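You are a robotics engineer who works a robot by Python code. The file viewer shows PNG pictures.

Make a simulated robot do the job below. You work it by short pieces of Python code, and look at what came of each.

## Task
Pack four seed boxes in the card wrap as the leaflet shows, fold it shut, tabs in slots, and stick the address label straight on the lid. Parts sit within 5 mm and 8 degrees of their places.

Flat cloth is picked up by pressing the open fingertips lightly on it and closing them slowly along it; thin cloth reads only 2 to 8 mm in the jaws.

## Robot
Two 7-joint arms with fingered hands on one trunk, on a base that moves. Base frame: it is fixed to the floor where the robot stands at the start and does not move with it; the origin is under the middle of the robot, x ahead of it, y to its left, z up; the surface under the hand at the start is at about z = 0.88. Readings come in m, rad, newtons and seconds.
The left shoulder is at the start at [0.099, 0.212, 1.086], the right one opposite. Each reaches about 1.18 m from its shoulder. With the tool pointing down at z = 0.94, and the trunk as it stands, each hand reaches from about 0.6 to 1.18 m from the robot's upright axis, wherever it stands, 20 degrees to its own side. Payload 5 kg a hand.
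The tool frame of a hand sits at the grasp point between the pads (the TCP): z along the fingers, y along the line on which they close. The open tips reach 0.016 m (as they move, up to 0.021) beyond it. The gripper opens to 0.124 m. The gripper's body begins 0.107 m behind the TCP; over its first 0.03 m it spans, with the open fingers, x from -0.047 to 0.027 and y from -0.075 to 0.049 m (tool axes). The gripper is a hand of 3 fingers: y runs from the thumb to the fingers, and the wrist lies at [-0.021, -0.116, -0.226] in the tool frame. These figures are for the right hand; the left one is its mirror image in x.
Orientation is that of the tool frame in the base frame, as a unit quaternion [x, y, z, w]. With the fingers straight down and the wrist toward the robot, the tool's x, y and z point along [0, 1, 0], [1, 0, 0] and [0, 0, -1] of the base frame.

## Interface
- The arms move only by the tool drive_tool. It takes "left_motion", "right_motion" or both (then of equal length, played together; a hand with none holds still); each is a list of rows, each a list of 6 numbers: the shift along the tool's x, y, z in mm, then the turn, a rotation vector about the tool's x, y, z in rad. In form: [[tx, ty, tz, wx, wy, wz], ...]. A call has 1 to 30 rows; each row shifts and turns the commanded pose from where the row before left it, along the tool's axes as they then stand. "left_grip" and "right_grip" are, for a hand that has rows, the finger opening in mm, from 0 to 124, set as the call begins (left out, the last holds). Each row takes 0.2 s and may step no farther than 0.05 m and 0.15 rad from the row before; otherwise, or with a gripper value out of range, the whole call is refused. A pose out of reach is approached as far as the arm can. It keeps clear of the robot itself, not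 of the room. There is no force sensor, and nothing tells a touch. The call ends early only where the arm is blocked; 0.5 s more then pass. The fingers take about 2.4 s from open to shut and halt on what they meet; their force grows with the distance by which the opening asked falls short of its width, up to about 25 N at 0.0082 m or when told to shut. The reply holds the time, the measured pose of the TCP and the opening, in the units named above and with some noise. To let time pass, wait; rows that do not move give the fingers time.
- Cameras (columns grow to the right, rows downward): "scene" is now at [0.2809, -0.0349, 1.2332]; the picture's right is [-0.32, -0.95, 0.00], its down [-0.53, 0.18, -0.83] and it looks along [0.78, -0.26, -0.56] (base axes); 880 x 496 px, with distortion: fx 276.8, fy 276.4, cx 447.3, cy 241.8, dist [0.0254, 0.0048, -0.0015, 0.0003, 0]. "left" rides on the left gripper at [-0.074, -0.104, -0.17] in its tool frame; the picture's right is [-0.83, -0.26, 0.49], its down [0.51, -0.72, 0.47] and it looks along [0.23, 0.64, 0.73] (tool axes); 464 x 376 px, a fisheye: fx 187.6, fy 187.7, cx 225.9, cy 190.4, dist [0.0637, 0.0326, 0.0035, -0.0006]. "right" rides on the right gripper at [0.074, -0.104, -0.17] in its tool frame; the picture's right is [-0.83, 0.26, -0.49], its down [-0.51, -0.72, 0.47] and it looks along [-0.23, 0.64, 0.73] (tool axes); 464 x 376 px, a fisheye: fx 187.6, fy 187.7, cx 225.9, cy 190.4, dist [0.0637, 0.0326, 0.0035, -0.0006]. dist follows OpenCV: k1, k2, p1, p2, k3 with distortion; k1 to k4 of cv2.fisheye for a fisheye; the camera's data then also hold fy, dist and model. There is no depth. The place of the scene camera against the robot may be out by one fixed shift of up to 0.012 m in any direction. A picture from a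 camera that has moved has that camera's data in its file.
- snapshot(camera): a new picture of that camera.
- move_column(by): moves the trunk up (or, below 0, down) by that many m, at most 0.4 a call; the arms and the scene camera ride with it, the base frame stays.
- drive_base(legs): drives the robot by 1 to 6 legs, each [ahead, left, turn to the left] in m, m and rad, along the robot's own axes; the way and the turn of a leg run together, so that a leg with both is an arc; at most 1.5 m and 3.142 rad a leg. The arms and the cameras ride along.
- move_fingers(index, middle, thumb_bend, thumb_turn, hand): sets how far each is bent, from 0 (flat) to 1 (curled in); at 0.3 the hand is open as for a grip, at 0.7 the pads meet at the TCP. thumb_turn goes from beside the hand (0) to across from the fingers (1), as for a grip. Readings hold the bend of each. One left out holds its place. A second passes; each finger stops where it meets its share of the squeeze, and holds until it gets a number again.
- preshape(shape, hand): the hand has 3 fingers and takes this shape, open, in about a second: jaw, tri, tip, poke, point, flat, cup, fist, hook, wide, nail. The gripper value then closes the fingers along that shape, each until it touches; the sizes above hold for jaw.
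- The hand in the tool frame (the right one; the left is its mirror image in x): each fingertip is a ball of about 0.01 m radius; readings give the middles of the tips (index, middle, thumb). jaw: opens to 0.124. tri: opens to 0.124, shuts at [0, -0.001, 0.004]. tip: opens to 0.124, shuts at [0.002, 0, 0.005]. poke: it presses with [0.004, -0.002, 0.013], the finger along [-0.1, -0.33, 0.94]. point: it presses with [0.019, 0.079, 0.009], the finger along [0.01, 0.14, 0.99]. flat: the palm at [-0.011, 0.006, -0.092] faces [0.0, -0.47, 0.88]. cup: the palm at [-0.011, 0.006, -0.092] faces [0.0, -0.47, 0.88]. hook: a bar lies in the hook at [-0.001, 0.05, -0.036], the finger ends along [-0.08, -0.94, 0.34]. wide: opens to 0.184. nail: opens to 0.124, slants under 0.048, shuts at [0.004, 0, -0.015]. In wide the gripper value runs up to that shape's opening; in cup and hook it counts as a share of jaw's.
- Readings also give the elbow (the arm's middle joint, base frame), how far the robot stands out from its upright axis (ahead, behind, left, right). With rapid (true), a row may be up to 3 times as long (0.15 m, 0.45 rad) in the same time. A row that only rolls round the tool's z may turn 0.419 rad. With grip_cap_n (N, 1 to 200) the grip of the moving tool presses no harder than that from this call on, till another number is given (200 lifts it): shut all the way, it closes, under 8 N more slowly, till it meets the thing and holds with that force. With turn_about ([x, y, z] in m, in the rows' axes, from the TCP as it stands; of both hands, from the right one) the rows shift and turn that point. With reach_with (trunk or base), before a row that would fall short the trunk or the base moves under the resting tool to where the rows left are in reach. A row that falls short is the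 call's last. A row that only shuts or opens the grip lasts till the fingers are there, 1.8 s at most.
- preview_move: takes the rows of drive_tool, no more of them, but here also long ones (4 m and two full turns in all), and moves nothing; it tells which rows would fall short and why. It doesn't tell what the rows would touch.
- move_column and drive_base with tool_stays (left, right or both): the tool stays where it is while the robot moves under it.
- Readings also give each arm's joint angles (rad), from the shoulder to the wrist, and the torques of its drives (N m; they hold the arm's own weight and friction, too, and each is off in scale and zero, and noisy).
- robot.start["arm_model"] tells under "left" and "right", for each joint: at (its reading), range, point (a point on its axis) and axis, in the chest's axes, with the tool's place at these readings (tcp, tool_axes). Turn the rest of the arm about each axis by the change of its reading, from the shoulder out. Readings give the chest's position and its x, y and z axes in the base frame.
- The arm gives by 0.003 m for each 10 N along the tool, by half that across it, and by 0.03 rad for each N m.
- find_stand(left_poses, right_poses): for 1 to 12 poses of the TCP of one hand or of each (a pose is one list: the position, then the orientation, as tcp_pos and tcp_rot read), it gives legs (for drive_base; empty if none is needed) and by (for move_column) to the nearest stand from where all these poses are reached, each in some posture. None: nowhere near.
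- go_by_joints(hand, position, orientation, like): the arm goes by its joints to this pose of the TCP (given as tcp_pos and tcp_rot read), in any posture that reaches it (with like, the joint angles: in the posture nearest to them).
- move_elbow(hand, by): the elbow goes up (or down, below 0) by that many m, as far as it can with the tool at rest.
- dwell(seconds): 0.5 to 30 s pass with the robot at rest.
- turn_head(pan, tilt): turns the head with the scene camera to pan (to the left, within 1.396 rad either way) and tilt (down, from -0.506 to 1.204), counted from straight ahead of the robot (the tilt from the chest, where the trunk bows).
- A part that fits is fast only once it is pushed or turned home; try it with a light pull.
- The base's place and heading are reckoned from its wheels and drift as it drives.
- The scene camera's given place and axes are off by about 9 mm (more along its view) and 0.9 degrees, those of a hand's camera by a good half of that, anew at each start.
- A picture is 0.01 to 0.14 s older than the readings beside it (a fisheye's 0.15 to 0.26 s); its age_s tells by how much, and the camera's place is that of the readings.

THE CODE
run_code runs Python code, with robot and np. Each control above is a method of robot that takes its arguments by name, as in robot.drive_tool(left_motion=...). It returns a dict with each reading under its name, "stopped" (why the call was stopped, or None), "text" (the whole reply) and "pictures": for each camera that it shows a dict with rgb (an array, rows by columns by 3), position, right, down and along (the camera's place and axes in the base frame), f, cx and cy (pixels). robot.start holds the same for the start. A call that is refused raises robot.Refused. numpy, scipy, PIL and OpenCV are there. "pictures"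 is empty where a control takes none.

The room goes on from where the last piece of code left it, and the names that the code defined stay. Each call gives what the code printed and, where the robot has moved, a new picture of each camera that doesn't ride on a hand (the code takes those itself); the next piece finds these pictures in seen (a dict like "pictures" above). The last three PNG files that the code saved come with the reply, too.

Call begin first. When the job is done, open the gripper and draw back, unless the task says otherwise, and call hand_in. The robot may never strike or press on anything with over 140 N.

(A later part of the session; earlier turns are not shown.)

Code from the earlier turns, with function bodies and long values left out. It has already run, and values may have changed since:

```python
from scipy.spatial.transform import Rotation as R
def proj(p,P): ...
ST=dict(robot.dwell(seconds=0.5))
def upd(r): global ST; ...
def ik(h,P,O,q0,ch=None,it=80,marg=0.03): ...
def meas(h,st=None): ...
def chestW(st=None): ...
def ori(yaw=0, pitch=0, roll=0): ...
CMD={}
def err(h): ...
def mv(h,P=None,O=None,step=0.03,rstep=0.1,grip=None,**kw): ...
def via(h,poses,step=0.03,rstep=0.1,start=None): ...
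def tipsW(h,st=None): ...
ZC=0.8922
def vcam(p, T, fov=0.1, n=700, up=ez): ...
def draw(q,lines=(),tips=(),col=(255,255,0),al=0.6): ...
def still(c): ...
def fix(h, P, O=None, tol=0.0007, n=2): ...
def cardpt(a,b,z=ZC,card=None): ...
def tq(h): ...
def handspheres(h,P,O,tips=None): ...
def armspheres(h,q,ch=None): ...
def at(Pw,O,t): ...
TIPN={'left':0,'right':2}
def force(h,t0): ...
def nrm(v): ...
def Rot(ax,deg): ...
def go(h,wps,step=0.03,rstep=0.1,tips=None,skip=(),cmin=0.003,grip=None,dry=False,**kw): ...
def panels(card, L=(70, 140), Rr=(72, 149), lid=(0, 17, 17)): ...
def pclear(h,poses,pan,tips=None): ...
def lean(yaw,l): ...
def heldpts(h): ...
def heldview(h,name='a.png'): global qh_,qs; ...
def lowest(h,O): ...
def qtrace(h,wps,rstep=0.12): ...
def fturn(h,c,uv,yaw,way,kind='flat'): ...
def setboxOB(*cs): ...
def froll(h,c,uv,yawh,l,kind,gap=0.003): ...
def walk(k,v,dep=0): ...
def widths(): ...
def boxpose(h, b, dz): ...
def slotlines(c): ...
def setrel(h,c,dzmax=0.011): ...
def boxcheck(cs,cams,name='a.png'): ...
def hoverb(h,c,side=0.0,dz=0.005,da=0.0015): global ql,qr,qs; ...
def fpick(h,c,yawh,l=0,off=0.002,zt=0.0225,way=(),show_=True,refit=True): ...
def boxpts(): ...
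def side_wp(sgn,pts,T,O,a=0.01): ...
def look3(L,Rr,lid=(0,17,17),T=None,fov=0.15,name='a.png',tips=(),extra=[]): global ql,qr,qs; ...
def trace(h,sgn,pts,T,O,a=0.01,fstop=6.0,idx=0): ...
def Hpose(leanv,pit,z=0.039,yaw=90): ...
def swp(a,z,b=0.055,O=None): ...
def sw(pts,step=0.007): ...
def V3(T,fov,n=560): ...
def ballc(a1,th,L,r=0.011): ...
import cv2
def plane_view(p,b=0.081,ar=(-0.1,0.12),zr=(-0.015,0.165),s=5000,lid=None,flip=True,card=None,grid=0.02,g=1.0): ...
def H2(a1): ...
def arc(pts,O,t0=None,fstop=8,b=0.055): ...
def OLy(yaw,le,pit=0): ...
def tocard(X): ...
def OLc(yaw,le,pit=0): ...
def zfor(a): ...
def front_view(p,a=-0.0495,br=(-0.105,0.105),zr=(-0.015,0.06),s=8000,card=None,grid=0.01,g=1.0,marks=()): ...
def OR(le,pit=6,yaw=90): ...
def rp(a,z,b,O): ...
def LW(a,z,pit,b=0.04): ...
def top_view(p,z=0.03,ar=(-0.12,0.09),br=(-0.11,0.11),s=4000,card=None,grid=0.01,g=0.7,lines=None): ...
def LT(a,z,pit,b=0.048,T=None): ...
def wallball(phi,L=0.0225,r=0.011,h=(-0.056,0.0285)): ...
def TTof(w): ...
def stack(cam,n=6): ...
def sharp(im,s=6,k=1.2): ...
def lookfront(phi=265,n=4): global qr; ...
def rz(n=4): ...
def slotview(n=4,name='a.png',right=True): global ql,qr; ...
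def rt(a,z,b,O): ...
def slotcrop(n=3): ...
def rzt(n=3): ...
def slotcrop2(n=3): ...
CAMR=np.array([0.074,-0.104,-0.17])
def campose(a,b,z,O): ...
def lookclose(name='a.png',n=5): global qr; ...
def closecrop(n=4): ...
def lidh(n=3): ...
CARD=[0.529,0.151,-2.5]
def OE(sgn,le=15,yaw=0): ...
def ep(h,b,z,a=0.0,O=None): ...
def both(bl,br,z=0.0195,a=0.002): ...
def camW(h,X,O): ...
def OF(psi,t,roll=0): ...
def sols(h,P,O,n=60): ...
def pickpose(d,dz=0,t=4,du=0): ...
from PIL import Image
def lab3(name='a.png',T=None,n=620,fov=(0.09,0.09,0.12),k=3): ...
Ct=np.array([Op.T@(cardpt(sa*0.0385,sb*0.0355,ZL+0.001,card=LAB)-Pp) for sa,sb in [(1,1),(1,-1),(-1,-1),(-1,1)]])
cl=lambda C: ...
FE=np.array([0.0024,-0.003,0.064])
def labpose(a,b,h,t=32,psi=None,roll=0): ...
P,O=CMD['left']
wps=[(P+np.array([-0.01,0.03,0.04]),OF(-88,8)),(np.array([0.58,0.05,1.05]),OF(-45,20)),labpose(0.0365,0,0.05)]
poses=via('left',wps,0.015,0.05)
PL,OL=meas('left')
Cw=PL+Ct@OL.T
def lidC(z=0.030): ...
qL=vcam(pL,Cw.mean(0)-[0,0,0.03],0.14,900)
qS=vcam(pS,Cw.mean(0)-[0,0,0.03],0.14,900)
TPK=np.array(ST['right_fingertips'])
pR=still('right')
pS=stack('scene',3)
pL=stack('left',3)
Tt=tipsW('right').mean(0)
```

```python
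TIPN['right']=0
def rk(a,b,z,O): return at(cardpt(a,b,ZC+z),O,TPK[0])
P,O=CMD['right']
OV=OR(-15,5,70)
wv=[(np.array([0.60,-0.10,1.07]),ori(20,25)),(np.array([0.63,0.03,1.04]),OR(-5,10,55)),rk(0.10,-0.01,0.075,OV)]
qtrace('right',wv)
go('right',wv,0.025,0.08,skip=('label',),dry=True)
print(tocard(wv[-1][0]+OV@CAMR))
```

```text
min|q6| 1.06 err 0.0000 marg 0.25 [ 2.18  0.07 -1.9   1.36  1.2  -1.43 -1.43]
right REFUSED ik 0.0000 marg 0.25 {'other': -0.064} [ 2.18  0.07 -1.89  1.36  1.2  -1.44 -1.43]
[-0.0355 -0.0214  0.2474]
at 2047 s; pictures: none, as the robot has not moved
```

```python
def pair(hp,qr,lp,ql,tips=TPK):
    Sr=np.vstack([handspheres('right',hp[0],hp[1],tips),armspheres('right',qr)])
    Sl=np.vstack([handspheres('left',lp[0],lp[1]),armspheres('left',ql)])
    D=np.linalg.norm(Sr[:,None,:3]-Sl[None,:,:3],axis=2)-Sr[:,None,3]-Sl[None,:,3]
    i,j=np.unravel_index(D.argmin(),D.shape)
    return round(D.min(),3),i,j,np.round(tocard(Sr[i,:3]),3),Sr[i,3].round(3),np.round(tocard(Sl[j,:3]),3),Sl[j,3].round(3)
ch=chestW()
def follow(h,wps):
    q=np.array(ST[h+'_joint angles'])
    for P,O in via(h,wps,0.03,0.1): q,e=ik(h,P,O,q,ch,marg=0.0)
    return q,e
qr,e=follow('right',wv); ql=np.array(ST['left_joint angles'])
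print(pair(wv[-1],qr,CMD['left'],ql))
lp=labpose(0.0365,0,0.0); ql0,e=follow('left',[lp])
for le in (0,-15,-30):
  for pit in (5,25,45):
    for yaw in (70,90,105):
        O=OR(le,pit,yaw); pose=rk(0.032,0,0.045,O)
        qr,e=follow('right',wv[:2]+[pose])
        print(le,pit,yaw,'e %.3f'%e,qr.round(2),pair(pose,qr,lp,ql0)[:3],tocard(pose[0]+O@CAMR))
```

```text
(np.float64(-0.064), np.int64(49), np.int64(46), array([-0.089, -0.052,  0.311]), np.float64(0.08), array([-0.15 , -0.019,  0.328]), np.float64(0.055))
0 5 70 e 0.000 [ 2.18  0.05 -2.01  1.62  0.92 -1.49 -1.03] (np.float64(-0.103), np.int64(49), np.int64(46)) [-0.1435 -0.0114  0.1765]
0 5 90 e 0.000 [ 2.2   0.19 -2.04  1.8   0.76 -1.29 -1.21] (np.float64(-0.056), np.int64(48), np.int64(46)) [-0.129  -0.0707  0.1765]
0 5 105 e 0.000 [ 2.2   0.31 -2.05  1.89  0.66 -1.09 -1.39] (np.float64(-0.048), np.int64(40), np.int64(37)) [-0.1052 -0.11    0.1765]
0 25 70 e 0.000 [ 2.15  0.13 -1.85  1.54  1.22 -1.42 -1.28] (np.float64(-0.091), np.int64(48), np.int64(46)) [-0.092  -0.0299  0.2238]
0 25 90 e 0.000 [ 2.17  0.24 -1.87  1.68  1.17 -1.26 -1.55] (np.float64(-0.085), np.int64(47), np.int64(46)) [-0.0743 -0.0705  0.2238]
0 25 105 e 0.000 [ 2.18  0.32 -1.88  1.74  1.17 -1.13 -1.8 ] (np.float64(-0.077), np.int64(46), np.int64(41)) [-0.0524 -0.0956  0.2238]
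0 45 70 e 0.000 [ 2.1   0.16 -1.72  1.37  1.53 -1.45 -1.54] (np.float64(-0.023), np.int64(48), np.int64(46)) [-0.0283 -0.0526  0.2495]
0 45 90 e 0.000 [ 2.12  0.21 -1.73  1.45  1.54 -1.39 -1.86] (np.float64(-0.028), np.int64(31), np.int64(6)) [-0.0067 -0.0701  0.2495]
0 45 105 e 0.000 [ 2.13  0.25 -1.75  1.49  1.55 -1.36 -2.12] (np.float64(-0.033), np.int64(36), np.int64(6)) [ 0.0128 -0.0777  0.2495]
-15 5 70 e 0.000 [ 2.17  0.07 -1.91  1.53  1.17 -1.48 -1.27] (np.float64(-0.103), np.int64(49), np.int64(46)) [-0.1035 -0.0114  0.2174]
-15 5 90 e 0.000 [ 2.18  0.23 -1.91  1.72  1.07 -1.25 -1.46] (np.float64(-0.09), np.int64(47), np.int64(46)) [-0.0895 -0.0707  0.2137]
-15 5 105 e 0.000 [ 2.18  0.35 -1.91  1.8   1.04 -1.06 -1.67] (np.float64(-0.085), np.int64(46), np.int64(41)) [-0.0665 -0.11    0.2075]
-15 25 70 e 0.000 [ 2.12  0.11 -1.77  1.37  1.46 -1.49 -1.51] (np.float64(-0.047), np.int64(49), np.int64(46)) [-0.0415 -0.0299  0.2498]
-15 25 90 e 0.000 [ 2.13  0.23 -1.77  1.52  1.45 -1.35 -1.79] (np.float64(-0.036), np.int64(48), np.int64(46)) [-0.0244 -0.0705  0.2452]
-15 25 105 e 0.000 [ 2.13  0.31 -1.76  1.58  1.48 -1.24 -2.05] (np.float64(-0.029), np.int64(36), np.int64(6)) [-0.0033 -0.0956  0.2395]
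-15 45 70 e 0.000 [ 2.06  0.09 -1.65  1.12  1.73 -1.61 -1.73] (np.float64(-0.011), np.int64(30), np.int64(5)) [ 0.0266 -0.0526  0.2581]
-15 45 90 e 0.000 [ 2.07  0.15 -1.66  1.22  1.74 -1.56 -2.05] (np.float64(-0.021), np.int64(19), np.int64(5)) [ 0.0475 -0.0701  0.2525]
-15 45 105 e 0.000 [ 2.08  0.2  -1.66  1.27  1.76 -1.53 -2.3 ] (np.float64(-0.023), np.int64(35), np.int64(5)) [ 0.0663 -0.0777  0.2475]
-30 5 70 e 0.000 [ 2.14  0.07 -1.83  1.38  1.4  -1.53 -1.5 ] (np.float64(-0.071), np.int64(49), np.int64(46)) [-0.0542 -0.0114  0.2466]
-30 5 90 e 0.000 [ 2.15  0.23 -1.8   1.58  1.37 -1.31 -1.72] (np.float64(-0.049), np.int64(48), np.int64(46)) [-0.0417 -0.0707  0.2394]
-30 5 105 e 0.000 [ 2.13  0.35 -1.78  1.66  1.39 -1.14 -1.94] (np.float64(-0.038), np.int64(46), np.int64(46)) [-0.0211 -0.11    0.2275]
-30 25 70 e 0.000 [ 2.09  0.05 -1.71  1.14  1.66 -1.63 -1.72] (np.float64(-0.015), np.int64(49), np.int64(46)) [ 0.014  -0.0299  0.2618]
-30 25 90 e 0.000 [ 2.09  0.18 -1.68  1.3   1.68 -1.5  -1.99] (np.float64(-0.027), np.int64(30), np.int64(5)) [ 0.0293 -0.0705  0.253 ]
-30 25 105 e 0.000 [ 2.07  0.26 -1.66  1.37  1.72 -1.42 -2.24] (np.float64(-0.026), np.int64(35), np.int64(5)) [ 0.0483 -0.0956  0.242 ]
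-30 45 70 e 0.000 [ 2.02 -0.03 -1.62  0.79  1.87 -1.81 -1.92] (np.float64(-0.006), np.int64(14), np.int64(1)) [ 0.082  -0.0526  0.2522]
-30 45 90 e 0.000 [ 2.03  0.05 -1.61  0.91  1.9  -1.77 -2.21] (np.float64(-0.018), np.int64(14), np.int64(1)) [ 0.1007 -0.0701  0.2414]
-30 45 105 e 0.000 [ 2.03  0.09 -1.6   0.98  1.92 -1.75 -2.45] (np.float64(-0.018), np.int64(24), np.int64(1)) [ 0.1176 -0.0777  0.2317]
at 2047 s; pictures: none, as the robot has not moved
```

```python
O0=np.array([[0,1,0],[1,0,0],[0,0,-1]],float)
import types,dis
mine={'T','P','O','a','b','c','t0','P0','r','k','ch','pL','pR','pS','PL','OL','Pp','Op','Ct','Cw','qL','qS','cl','FE','wps','poses','ok','TLc','Tt','OV','wv','qr','e','ql','lp','le','pit','yaw','pose','f','O0','ps1','ql0','pair','follow','rk','lidC','labpose','lab3'}
def gl(code):
    s={i.argval for i in dis.get_instructions(code) if i.opname=='LOAD_GLOBAL'}
    for c_ in code.co_consts:
        if isinstance(c_,types.CodeType): s|=gl(c_)
    return s
for n_,f_ in list(globals().items()):
    if isinstance(f_,types.FunctionType) and f_.__globals__ is globals():
        s_=gl(f_.__code__)&mine
        if s_: print(n_,s_,end='; ')
print(); print(np.round(ori(-10,55),3)); print(np.round(CMD['right'][1],3))
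wv=[(np.array([0.60,-0.10,1.07]),ori(20,25)),(np.array([0.63,0.03,1.04]),OR(-5,10,55))]
for le in (0,-15,-30):
  for pit in (5,25,45):
    for yaw in (70,90):
        O=OR(le,pit,yaw); pose=rk(0.032,0,0.045,O)
        qr,e=follow('right',wv[:2]+[pose])
        print(le,pit,yaw,'e %.3f'%e,qr.round(2),[float(x) for x in pair(pose,qr,lp,ql0)[:3]],tocard(pose[0]+O@CAMR))
```

```text
ori {'O0'}; sols {'ch'}; heldc {'O0'}; look2 {'qr', 'ql'}; look3 {'qr', 'ql'}; V3 {'qr', 'ql'}; lookfront {'qr'}; slotview {'qr', 'ql'}; lookclose {'qr'}; labpose {'FE'}; follow {'ch'}; 
[[ 0.174  0.565  0.807]
 [ 0.985 -0.1   -0.142]
 [ 0.     0.819 -0.574]]
[[ 0.174  0.565  0.807]
 [ 0.985 -0.1   -0.142]
 [-0.     0.819 -0.574]]
0 5 70 e 0.000 [ 1.96  0.5  -1.58  1.52  1.63 -0.79 -0.21] [0.02, 0.0, 1.0] [-0.0772 -0.0957  0.2097]
0 5 90 e 0.000 [ 1.89  0.43 -1.46  1.35  1.89 -1.   -0.76] [0.024, 11.0, 0.0] [-0.0379 -0.1272  0.2097]
0 25 70 e 0.000 [ 1.77  0.62 -1.45  1.61  1.71 -0.49 -0.42] [0.021, 0.0, 1.0] [-0.0938 -0.1414  0.1563]
0 25 90 e 0.000 [ 1.69  0.5  -1.26  1.37  2.09 -0.89 -1.03] [0.023, 12.0, 0.0] [-0.0379 -0.1759  0.1563]
0 45 70 e 0.000 [ 1.41  0.61 -1.09  1.61  2.03 -0.4  -0.99] [0.022, 0.0, 20.0] [-0.1032 -0.1672  0.0894]
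0 45 90 e 0.000 [ 1.45  0.48 -1.    1.32  2.31 -0.9  -1.35] [0.024, 11.0, 0.0] [-0.0379 -0.2034  0.0894]
-15 5 70 e 0.000 [ 1.93  0.42 -1.51  1.32  1.88 -1.   -0.32] [0.028, 10.0, 0.0] [-0.0308 -0.0957  0.2324]
-15 5 90 e 0.000 [ 1.87  0.33 -1.41  1.11  2.07 -1.22 -0.79] [0.027, 11.0, 0.0] [ 0.0071 -0.1272  0.2222]
-15 25 70 e 0.000 [ 1.76  0.56 -1.39  1.48  1.91 -0.69 -0.42] [0.028, 10.0, 0.0] [-0.0608 -0.1414  0.1851]
-15 25 90 e 0.000 [ 1.7   0.43 -1.24  1.2   2.2  -1.05 -0.94] [0.027, 11.0, 0.0] [-0.0067 -0.1759  0.1706]
-15 45 70 e 0.000 [ 1.5   0.61 -1.16  1.56  2.06 -0.47 -0.73] [0.027, 11.0, 0.0] [-0.0871 -0.1672  0.1229]
-15 45 90 e 0.000 [ 1.48  0.45 -1.03  1.23  2.37 -0.96 -1.15] [0.028, 11.0, 0.0] [-0.024  -0.2034  0.106 ]
-30 5 70 e 0.000 [ 1.9   0.32 -1.47  1.08  2.06 -1.21 -0.37] [0.028, 10.0, 0.0] [ 0.0198 -0.0957  0.2423]
-30 5 90 e 0.000 [ 1.85  0.21 -1.39  0.83  2.2  -1.44 -0.8 ] [0.028, 10.0, 0.0] [ 0.0538 -0.1272  0.2226]
-30 25 70 e 0.000 [ 1.76  0.5  -1.37  1.32  2.07 -0.88 -0.38] [0.028, 10.0, 0.0] [-0.0213 -0.1414  0.2043]
-30 25 90 e 0.000 [ 1.7   0.36 -1.24  1.02  2.31 -1.21 -0.84] [0.028, 10.0, 0.0] [ 0.0271 -0.1759  0.1763]
-30 45 70 e 0.000 [ 1.55  0.59 -1.21  1.48  2.12 -0.57 -0.52] [0.028, 10.0, 0.0] [-0.0629 -0.1672  0.1511]
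-30 45 90 e 0.000 [ 1.5   0.42 -1.05  1.15  2.43 -1.02 -0.96] [0.028, 10.0, 0.0] [-0.0063 -0.2034  0.1184]
at 2047 s; pictures: none, as the robot has not moved
```

```python
OV=OR(-15,5,85)
wv=[(np.array([0.60,-0.10,1.07]),ori(20,25)),(np.array([0.63,0.03,1.04]),OR(-5,10,55)),rk(0.10,0.03,0.075,OV)]
qtrace('right',wv)
go('right',wv,0.025,0.08,skip=('label',))
upd(robot.dwell(seconds=0.5)); print(err('right'),ST['right_joint angles'],ST['right_fingertips'])
pR=stack('right',6)
PL,OL=meas('left'); Cw=PL+Ct@OL.T
qR=vcam(pR,Cw.mean(0)-[0,0,0.03],0.13,900)
Image.fromarray(np.hstack([draw(qR,cl(Cw)+cl(lidC()),col=(255,0,0),tips=('left','right')),cv2.resize(pR['rgb'],(1110,900))])[:,:1900]).save('a.png')
```

```text
min|q6| 0.72 err 0.0001 marg 0.27 [ 1.93  0.16 -1.4   0.79  2.07 -1.28 -0.83]
right OK ik 0.0000 marg 0.26 {} [ 1.93  0.16 -1.39  0.79  2.06 -1.29 -0.83]
(array([ 0.1, -1.7,  2.4]), array([ 0.  , -0.06,  0.07])) [1.918, 0.159, -1.361, 0.785, 2.032, -1.299, -0.822] [[0.0045, 0.0012, 0.0037], [-0.0125, -0.0035, -0.0555], [0.0078, -0.0038, -0.0502]]
at 2053 s; pictures: scene, a.png
```

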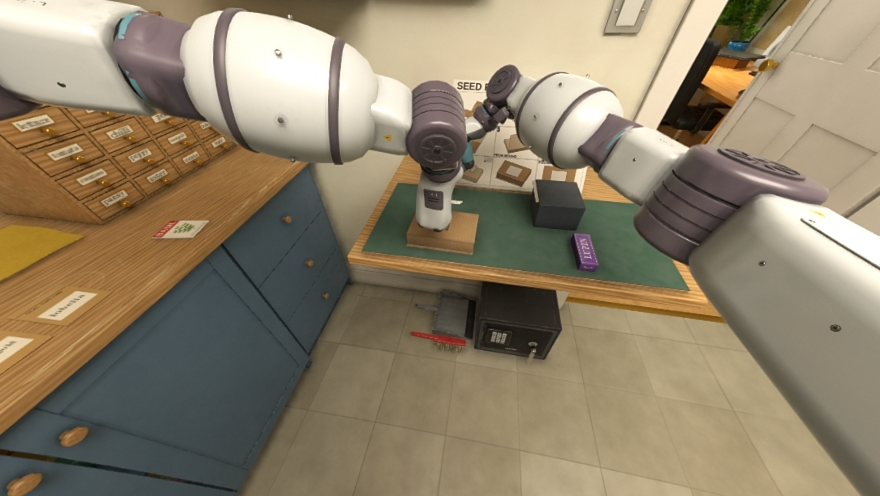

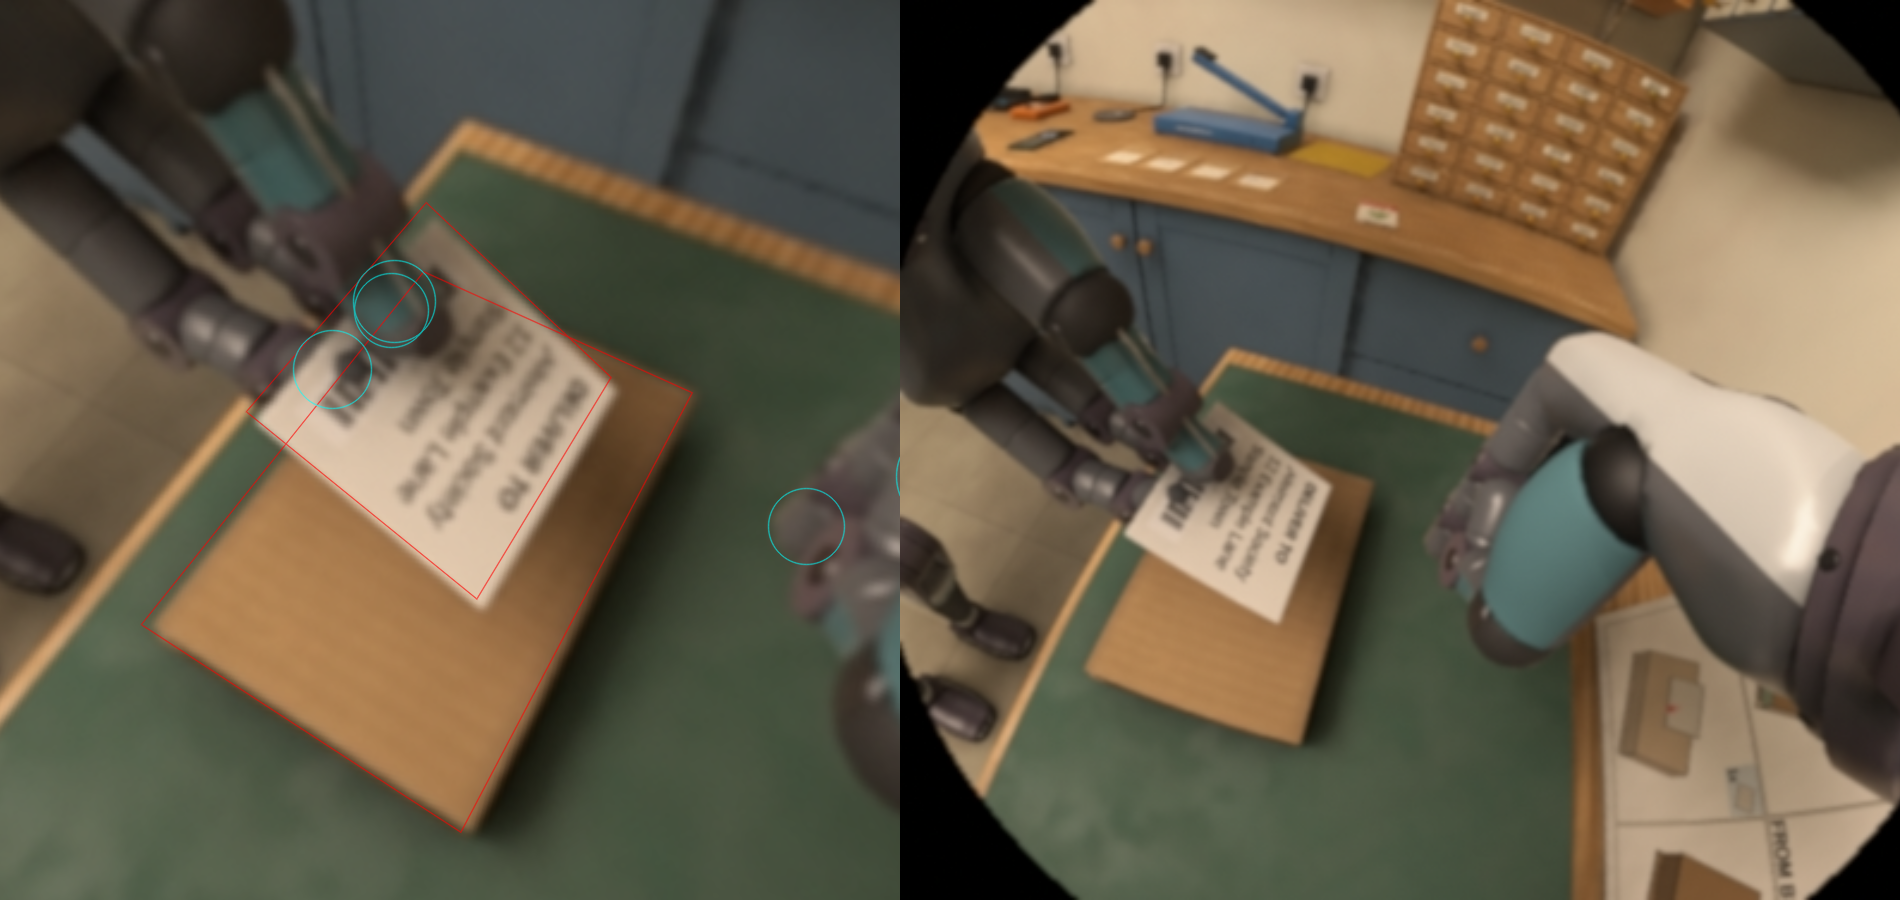

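```python
TPK=np.array(ST['right_fingertips'])
tg=labpose(0.0365,0,0.012,t=31)
go('left',[tg],0.008,0.04,skip=('label',))
fix('left',tg[0]); upd(robot.dwell(seconds=0.5))
print(err('left'),np.round(meas('left')[0]-tg[0],4))
def labshot(n=6):
    global pR,pL,qR,qL,Cw,PL,OL
    pR=stack('right',n); pL=stack('left',n)
    PL,OL=meas('left'); Cw=PL+Ct@OL.T
    c_=cardpt(0,0,ZC+0.035)
    qR=vcam(pR,c_,0.105,940); qL=vcam(pL,c_,0.105,940)
    gm=lambda q:dict(q,rgb=(255*(q['rgb']/255.)**0.75).astype(np.uint8))
    Image.fromarray(np.hstack([draw(gm(qR),cl(Cw)+cl(lidC()),col=(255,0,0),al=0.4),draw(gm(qL),cl(Cw)+cl(lidC()),col=(255,0,0),al=0.4)])).save('a.png')
    print('R label',np.round(proj(qR,Cw)).tolist(),'lid',np.round(proj(qR,lidC())).tolist())
    print('L label',(np.round(proj(qL,Cw))+[940,0]).tolist(),'lid',(np.round(proj(qL,lidC()))+[940,0]).tolist())
labshot()
```

```text
left OK ik 0.0001 marg 0.51 {} [ 2.27  0.66 -1.94  2.01 -1.91  1.19  1.39]
(array([0.1, 0.4, 0.6]), array([-0.14, -0.01, -0.08])) [-0.0005 -0.      0.0024]
R label [[462.0, 178.0], [696.0, 402.0], [514.0, 686.0], [234.0, 453.0]] lid [[851.0, 338.0], [490.0, 955.0], [43.0, 647.0], [462.0, 147.0]]
L label [[1312.0, 544.0], [1177.0, 424.0], [1459.0, 279.0], [1655.0, 346.0]] lid [[971.0, 481.0], [1538.0, 198.0], [1844.0, 478.0], [1209.0, 906.0]]
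at 2056 s; pictures: scene, a.png
```

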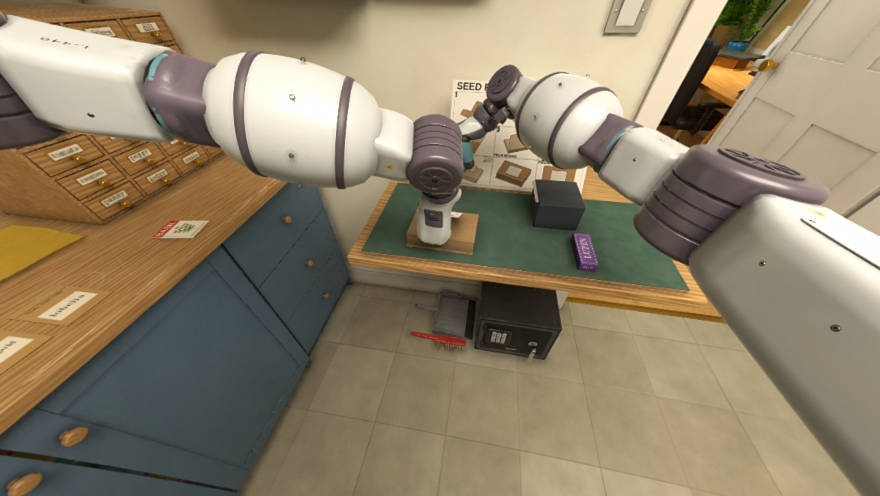

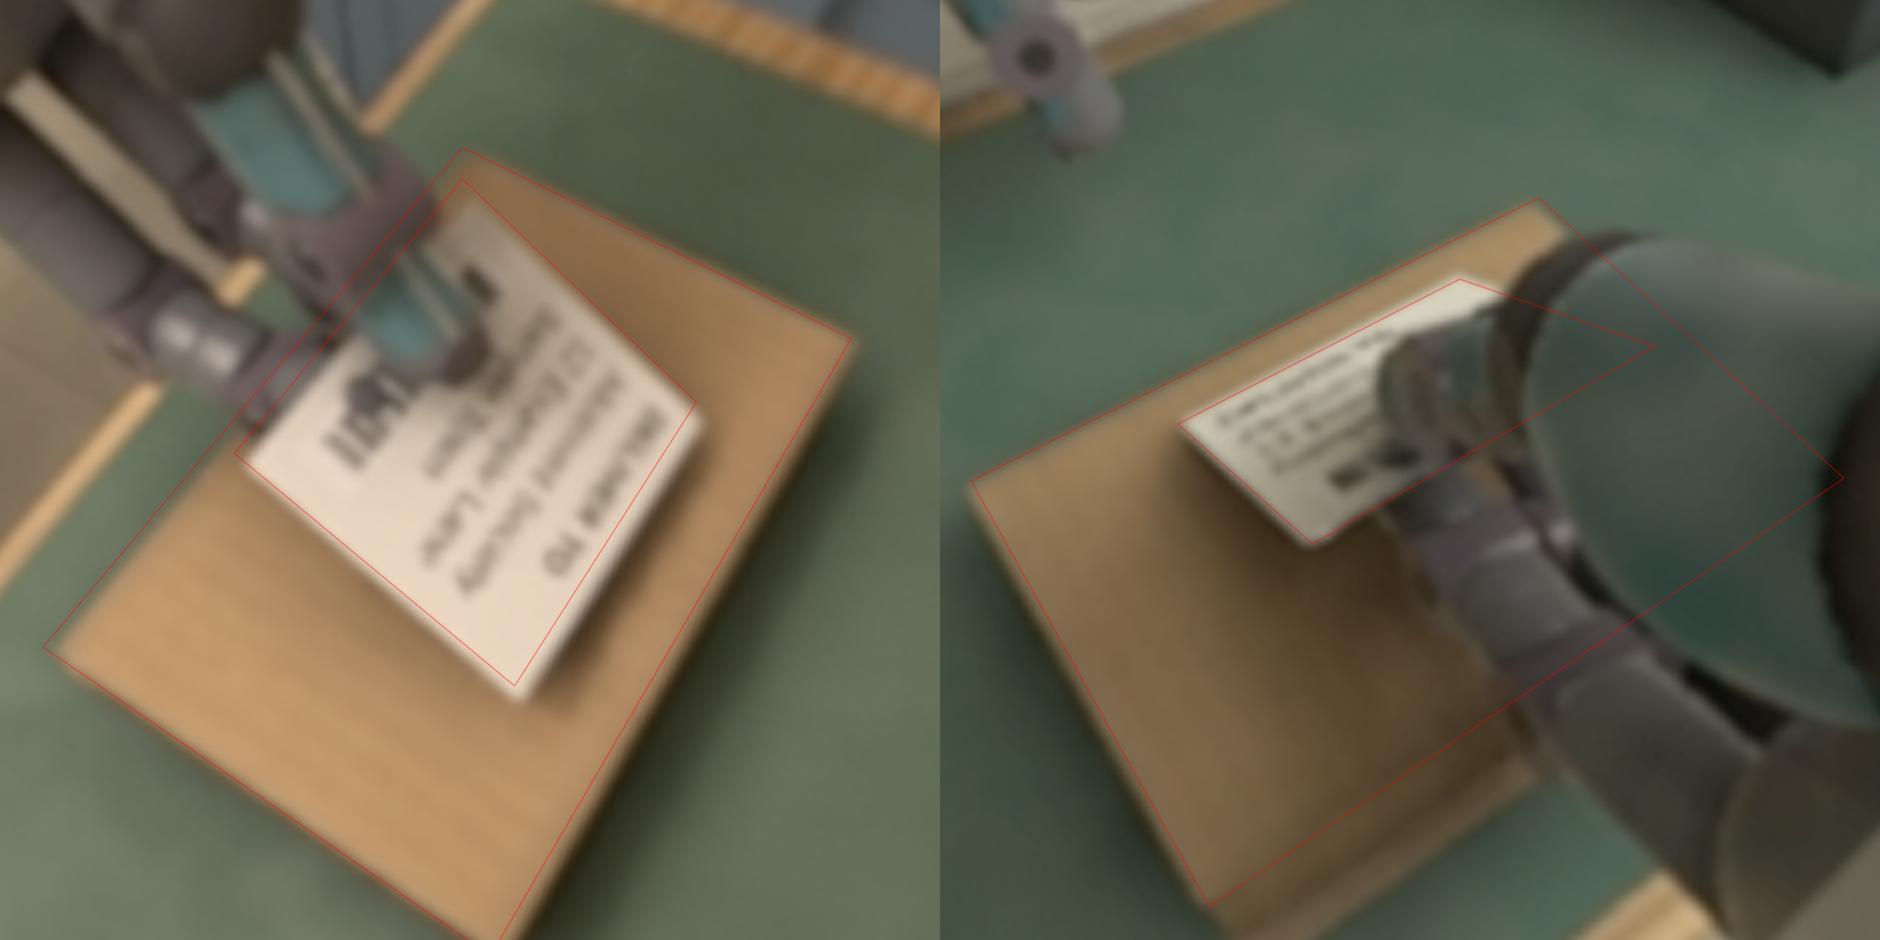

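```python
from scipy.optimize import least_squares
from scipy.ndimage import map_coordinates, gaussian_filter
def chan(q,kind):
    im=q['rgb'].astype(np.float32)
    if kind=='lid': return im[...,0]-0.8*im[...,1]
    return im[...,2]
def edgepts(q,A,B,rng,kind,inside,w=26,n=12):
    uv=proj(q,np.array([A,B,inside])); d=uv[1]-uv[0]; nr=np.array([-d[1],d[0]])/np.linalg.norm(d)
    if (uv[2]-uv[0])@nr<0: nr=-nr
    ch_=gaussian_filter(chan(q,kind),2.5); out=[]
    for r0,r1 in rng:
        for t in np.linspace(r0,r1,n):
            p=proj(q,(A*(1-t)+B*t)[None])[0]; s=np.arange(-w,w+0.1,0.5); X=p+s[:,None]*nr
            if X.min()<2 or X.max()>q['rgb'].shape[0]-3: continue
            v=map_coordinates(ch_,[X[:,1],X[:,0]],order=1); g=np.gradient(v); i=g.argmax()
            if 4<i<len(s)-5:
                m=(g>0.5*g[i])&(np.abs(s-s[i])<12); out.append(p+(s[m]*g[m]).sum()/g[m].sum()*nr)
    return np.array(out)
def gather(spec,C,Ld):
    obs=[]
    for ci,(q,sl,sd) in enumerate(spec):
        for kind,S,X in (('lab',sl,C),('lid',sd,Ld)):
            for e_,rng in S.items():
                pts=edgepts(q,X[e_],X[(e_+1)%4],rng,kind,X.mean(0))
                if len(pts): obs.append((ci,kind,e_,pts))
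    return obs
def labfit(spec,C,obs,flat=False):
    Rc=Rot([0,0,1],CARD[2]); c0=C.mean(0); L0=lidC(); l0=L0.mean(0)
    ux=(C[3]-C[0]); ux/=np.linalg.norm(ux); uz=(C[1]-C[0]); uz/=np.linalg.norm(uz)
    sg=np.array([[-1,-1],[-1,1],[1,1],[1,-1]])
    def model(x):
        Cc=c0+x[:3]+(C-c0+np.outer(sg[:,0],ux)*x[6]/2+np.outer(sg[:,1],uz)*x[7]/2)@R.from_rotvec(x[3:6]).as_matrix().T
        Ll=L0+np.array([[1,1,0],[1,-1,0],[-1,-1,0],[-1,1,0]])*[x[8]/2,x[9]/2,0]@Rc.T
        return Cc,Ll
    def res(x):
        Cc,Ll=model(x); out=[]
        for ci,kind,e_,pts in obs:
            q=spec[ci][0]; y=x[10+6*ci:16+6*ci]; X=Cc if kind=='lab' else Ll
            X=l0+y[:3]+(X-l0)@R.from_rotvec(y[3:]).as_matrix().T
            uv=proj(q,np.array([X[e_],X[(e_+1)%4]])); d=uv[1]-uv[0]; nr=np.array([-d[1],d[0]])/np.linalg.norm(d)
            out+=list((pts-uv[0])@nr/2.5*np.sqrt(4/len(pts)))
        out+=list(x[6:8]/0.001)+list(x[8:10]/0.001)+list(x[:3]/0.01)+list(x[3:6]/0.1)
        if flat: out+=list((Cc[:,2]-l0[2]-0.0004)/0.0002)
        for ci in range(len(spec)): out+=list(x[10+6*ci:13+6*ci]/0.002)+list(x[13+6*ci:16+6*ci]/0.01)
        return np.array(out)
    s=least_squares(res,np.zeros(10+6*len(spec)),loss='soft_l1',x_scale=0.001)
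    Cc,Ll=model(s.x); K=(Cc-l0)@Rc
    print('label corners rel. lid centre (mm)',np.round(K*1000,1).tolist())
    fe=(K[1]+K[2])/2; d=(K[1]-K[2]+K[0]-K[3])/2; u=(K[1]-K[0]+K[2]-K[3])/2
    print('far edge mid',np.round(fe*1000,1),'centre',np.round(K.mean(0)*1000,1),'yaw %.1f roll %.1f tilt %.1f'%(np.degrees(np.arctan2(-d[0],d[1])),np.degrees(np.arctan2(d[2],d[1])),np.degrees(np.arctan2(-u[2],u[0]))),'dims',np.round(s.x[6:10]*1000,1),'cams',np.round(s.x[10:].reshape(-1,6)*[1000,1000,1000,57,57,57],1).tolist(),'rms %.2f'%np.sqrt(np.mean(s.fun**2)))
    ims=[]
    for ci,(q,_,_) in enumerate(spec):
        y=s.x[10+6*ci:16+6*ci]; tr=lambda X:l0+y[:3]+(X-l0)@R.from_rotvec(y[3:]).as_matrix().T
        im=draw(dict(q,rgb=(255*(q['rgb']/255.)**0.75).astype(np.uint8)),cl(tr(Cc))+cl(tr(Ll)),col=(255,0,0),al=0.5)
        for c_,_,_,pts in obs:
            if c_==ci:
                for p in pts: cv2.circle(im,(int(p[0]),int(p[1])),2,(0,0,255),-1)
        ims.append(im)
    Image.fromarray(np.hstack(ims)).save('a.png'); return K,s.x
F=[(0.1,0.9)]
def spec1(): return [(qR,{0:[(0.15,0.9)],1:F,2:F,3:[(0.05,0.3)]},{0:F,1:F,2:[(0.05,0.28)],3:F}),(qL,{0:F,1:[(0.05,0.9)],3:[(0.78,0.95)]},{0:F,1:[(0.02,0.1)],3:[(0.15,0.9)]})]
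sp=spec1(); obs=gather(sp,Cw,lidC()); K,xs=labfit(sp,Cw,obs)
print('model',np.round((Cw-lidC().mean(0))@Rot([0,0,1],CARD[2])*1000,1).tolist())
```

```text
label corners rel. lid centre (mm) [[-26.3, 37.4, 45.1], [35.6, 35.4, 11.1], [34.8, -41.3, 14.1], [-27.1, -39.3, 48.1]]
far edge mid [35.2 -2.9 12.6] centre [ 4.3 -1.9 29.6] yaw -0.6 roll -2.2 tilt 28.8 dims [-0.2 -0.3 -0.   0.2] cams [[2.3, -0.1, 0.0, 0.3, -0.0, 0.2], [0.6, 1.6, -0.8, 0.0, 0.3, 0.2]] rms 0.19
model [[-27.6, 38.5, 47.5], [34.2, 38.3, 12.6], [34.1, -38.7, 12.8], [-27.7, -38.5, 47.7]]
at 2056 s; pictures: a.png
```

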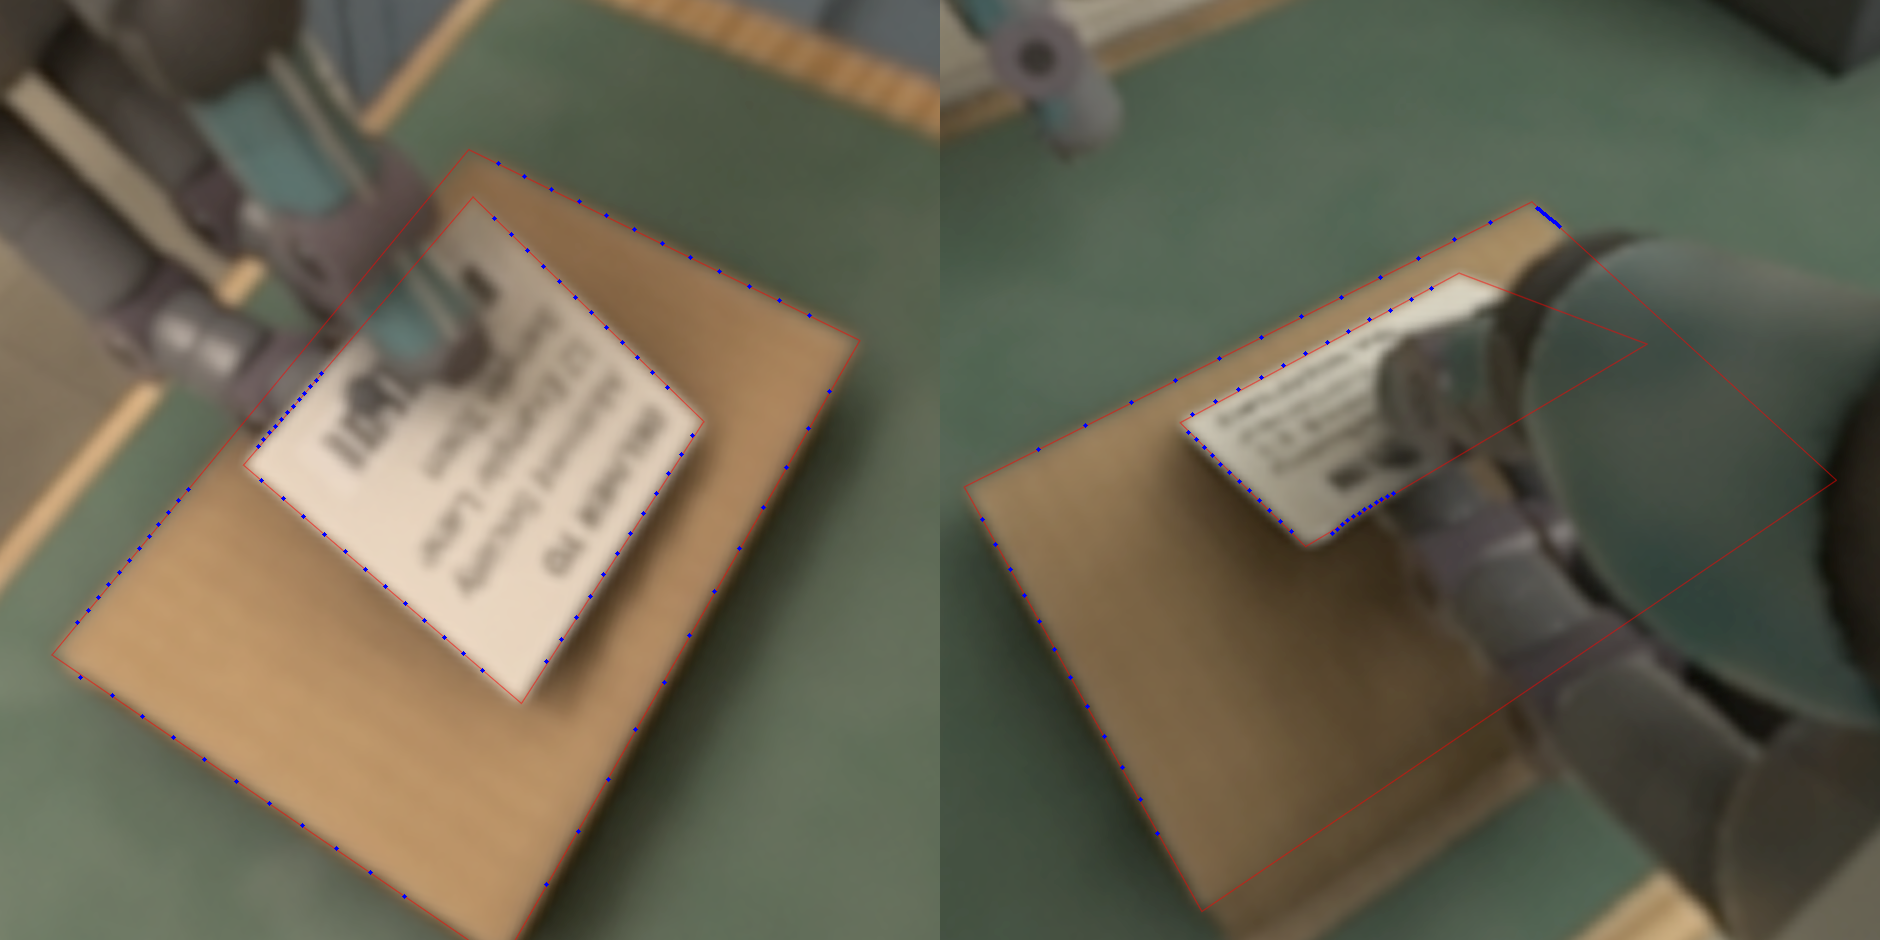

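```python
Rc=Rot([0,0,1],CARD[2])
def adopt(K):
    # label corners in the left tool frame, from a fit
    global Ct
    Ct=(lidC().mean(0)+K@Rc.T-PL)@OL
def correct(K,h,a=35.5):
    P,O=CMD['left']; l0=lidC().mean(0); Kw=l0+K@Rc.T; fe=(Kw[1]+Kw[2])/2
    d=(Kw[1]-Kw[2]+Kw[0]-Kw[3]); d/=np.linalg.norm(d); w=np.cross(d,Rc[:,1]); Q=R.from_rotvec(w).as_matrix()
    tgt=l0+Rc@np.array([a/1000,0,h])
    return (tgt+Q@(P-fe),Q@O)
adopt(K); print(np.round(Ct,4))
tg=correct(K,0.004)
go('left',[tg],0.004,0.02,skip=('label',))
upd(robot.dwell(seconds=0.7)); print(err('left'))
labshot(); sp=spec1(); obs=gather(sp,Cw,lidC()); K,xs=labfit(sp,Cw,obs)
print([np.round(tocard(t),4) for t in tipsW('left')])
```

```text
[[-0.0351  0.0022 -0.0044]
 [-0.0333 -0.0005  0.0662]
 [ 0.0435 -0.0026  0.0641]
 [ 0.0417  0.0001 -0.0065]]
left OK ik 0.0001 marg 0.51 {'table': 0.038} [ 2.26  0.65 -1.94  2.   -1.93  1.23  1.4 ]
(array([ 0.6, -1.4, -1.3]), array([-0.05,  0.01,  0.15]))
R label [[464.0, 222.0], [692.0, 432.0], [518.0, 710.0], [248.0, 492.0]] lid [[851.0, 338.0], [490.0, 955.0], [43.0, 647.0], [462.0, 147.0]]
L label [[1308.0, 561.0], [1191.0, 434.0], [1468.0, 305.0], [1646.0, 384.0]] lid [[977.0, 461.0], [1556.0, 204.0], [1848.0, 497.0], [1182.0, 897.0]]
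label corners rel. lid centre (mm) [[-26.2, 38.0, 38.4], [35.3, 38.4, 4.8], [35.7, -38.4, 4.7], [-25.9, -38.8, 38.3]]
far edge mid [35.5 -0.   4.7] centre [ 4.7 -0.2 21.5] yaw 0.3 roll 0.1 tilt 28.6 dims [-0.1 -0.5  0.   0.1] cams [[2.2, -0.2, 0.2, 0.4, -0.0, 0.2], [1.0, 1.5, -1.4, 0.0, 0.2, 0.2]] rms 0.19
[array([-0.0198,  0.0105,  0.0553]), array([-0.0214, -0.0134,  0.0551]), array([-0.0135,  0.0032,  0.0698])]
at 2058 s; pictures: scene, a.png
```

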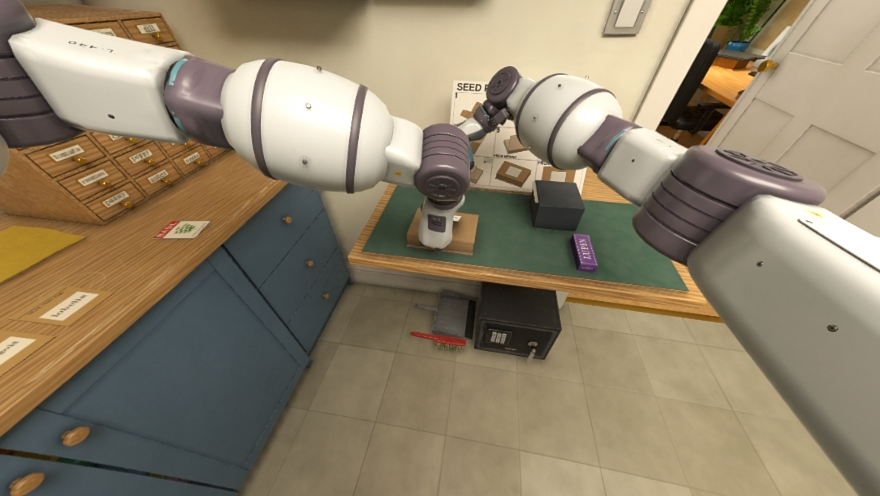

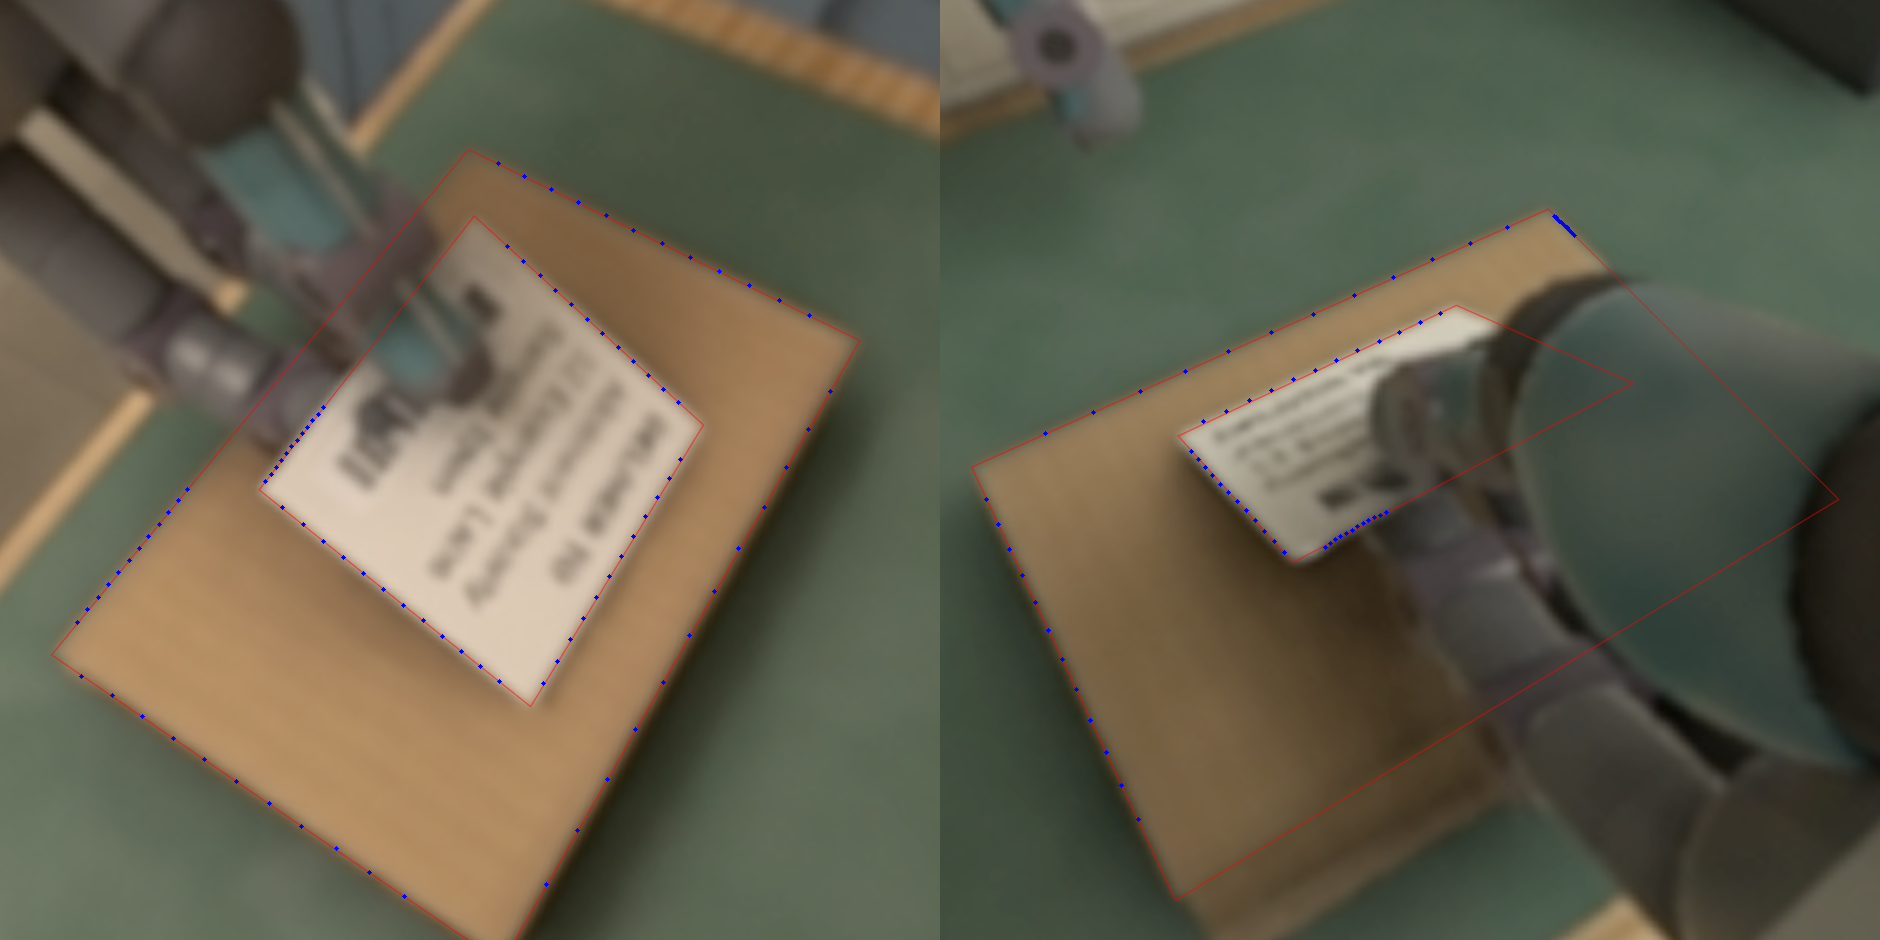

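```python
adopt(K); t0=tq('left')
for dz in (0.002,0.0015,0.001,0.001):
    mv('left',CMD['left'][0]-[0,0,dz])
    print(np.round(tocard(tipsW('left')[0]),4),np.round(err('left')[0],1),np.round(force('left',t0),1),ST['left_bend'],ST['left_gripper_width'])
upd(robot.dwell(seconds=0.5))
labshot(); sp=spec1(); obs=gather(sp,Cw,lidC()); K,xs=labfit(sp,Cw,obs)
print('model',np.round((Cw-lidC().mean(0))@Rc*1000,1).tolist())
```

```text
[-0.0195  0.0122  0.0533] [ 1.   0.3 -1.3] [-0.4  0.4  0.3] [0.7, 0.71, 0.7, 1.0] 0.0
[-0.019   0.0129  0.0512] [ 1.5  1.1 -1.9] [0.1 0.4 1.2] [0.7, 0.71, 0.7, 1.0] 0.0
[-0.019   0.0128  0.0509] [ 1.4  0.9 -1.2] [-0.7  0.6  3. ] [0.7, 0.71, 0.7, 1.0] 0.0
[-0.0209  0.0132  0.0512] [-0.4  1.4  0.2] [-0.1  0.7  4.3] [0.7, 0.71, 0.7, 1.0] 0.0
R label [[469.0, 213.0], [693.0, 419.0], [522.0, 692.0], [257.0, 477.0]] lid [[850.0, 338.0], [491.0, 955.0], [43.0, 647.0], [461.0, 147.0]]
L label [[1292.0, 578.0], [1179.0, 450.0], [1456.0, 320.0], [1633.0, 399.0]] lid [[977.0, 464.0], [1553.0, 209.0], [1848.0, 496.0], [1182.0, 899.0]]
label corners rel. lid centre (mm) [[-27.2, 38.7, 31.8], [35.6, 38.6, 1.5], [36.7, -38.0, 3.9], [-26.2, -37.9, 34.2]]
far edge mid [36.2  0.3  2.7] centre [ 4.7  0.3 17.8] yaw 0.8 roll -1.8 tilt 25.7 dims [-0.1 -0.3 -0.   0. ] cams [[2.4, -0.3, 0.1, 0.3, -0.0, 0.2], [0.6, 1.6, -1.6, 0.0, 0.1, 0.2]] rms 0.18
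model [[-27.2, 40.7, 34.3], [34.4, 40.9, 0.8], [34.6, -35.9, 0.8], [-27.0, -36.0, 34.3]]
at 2060 s; pictures: scene, a.png
```

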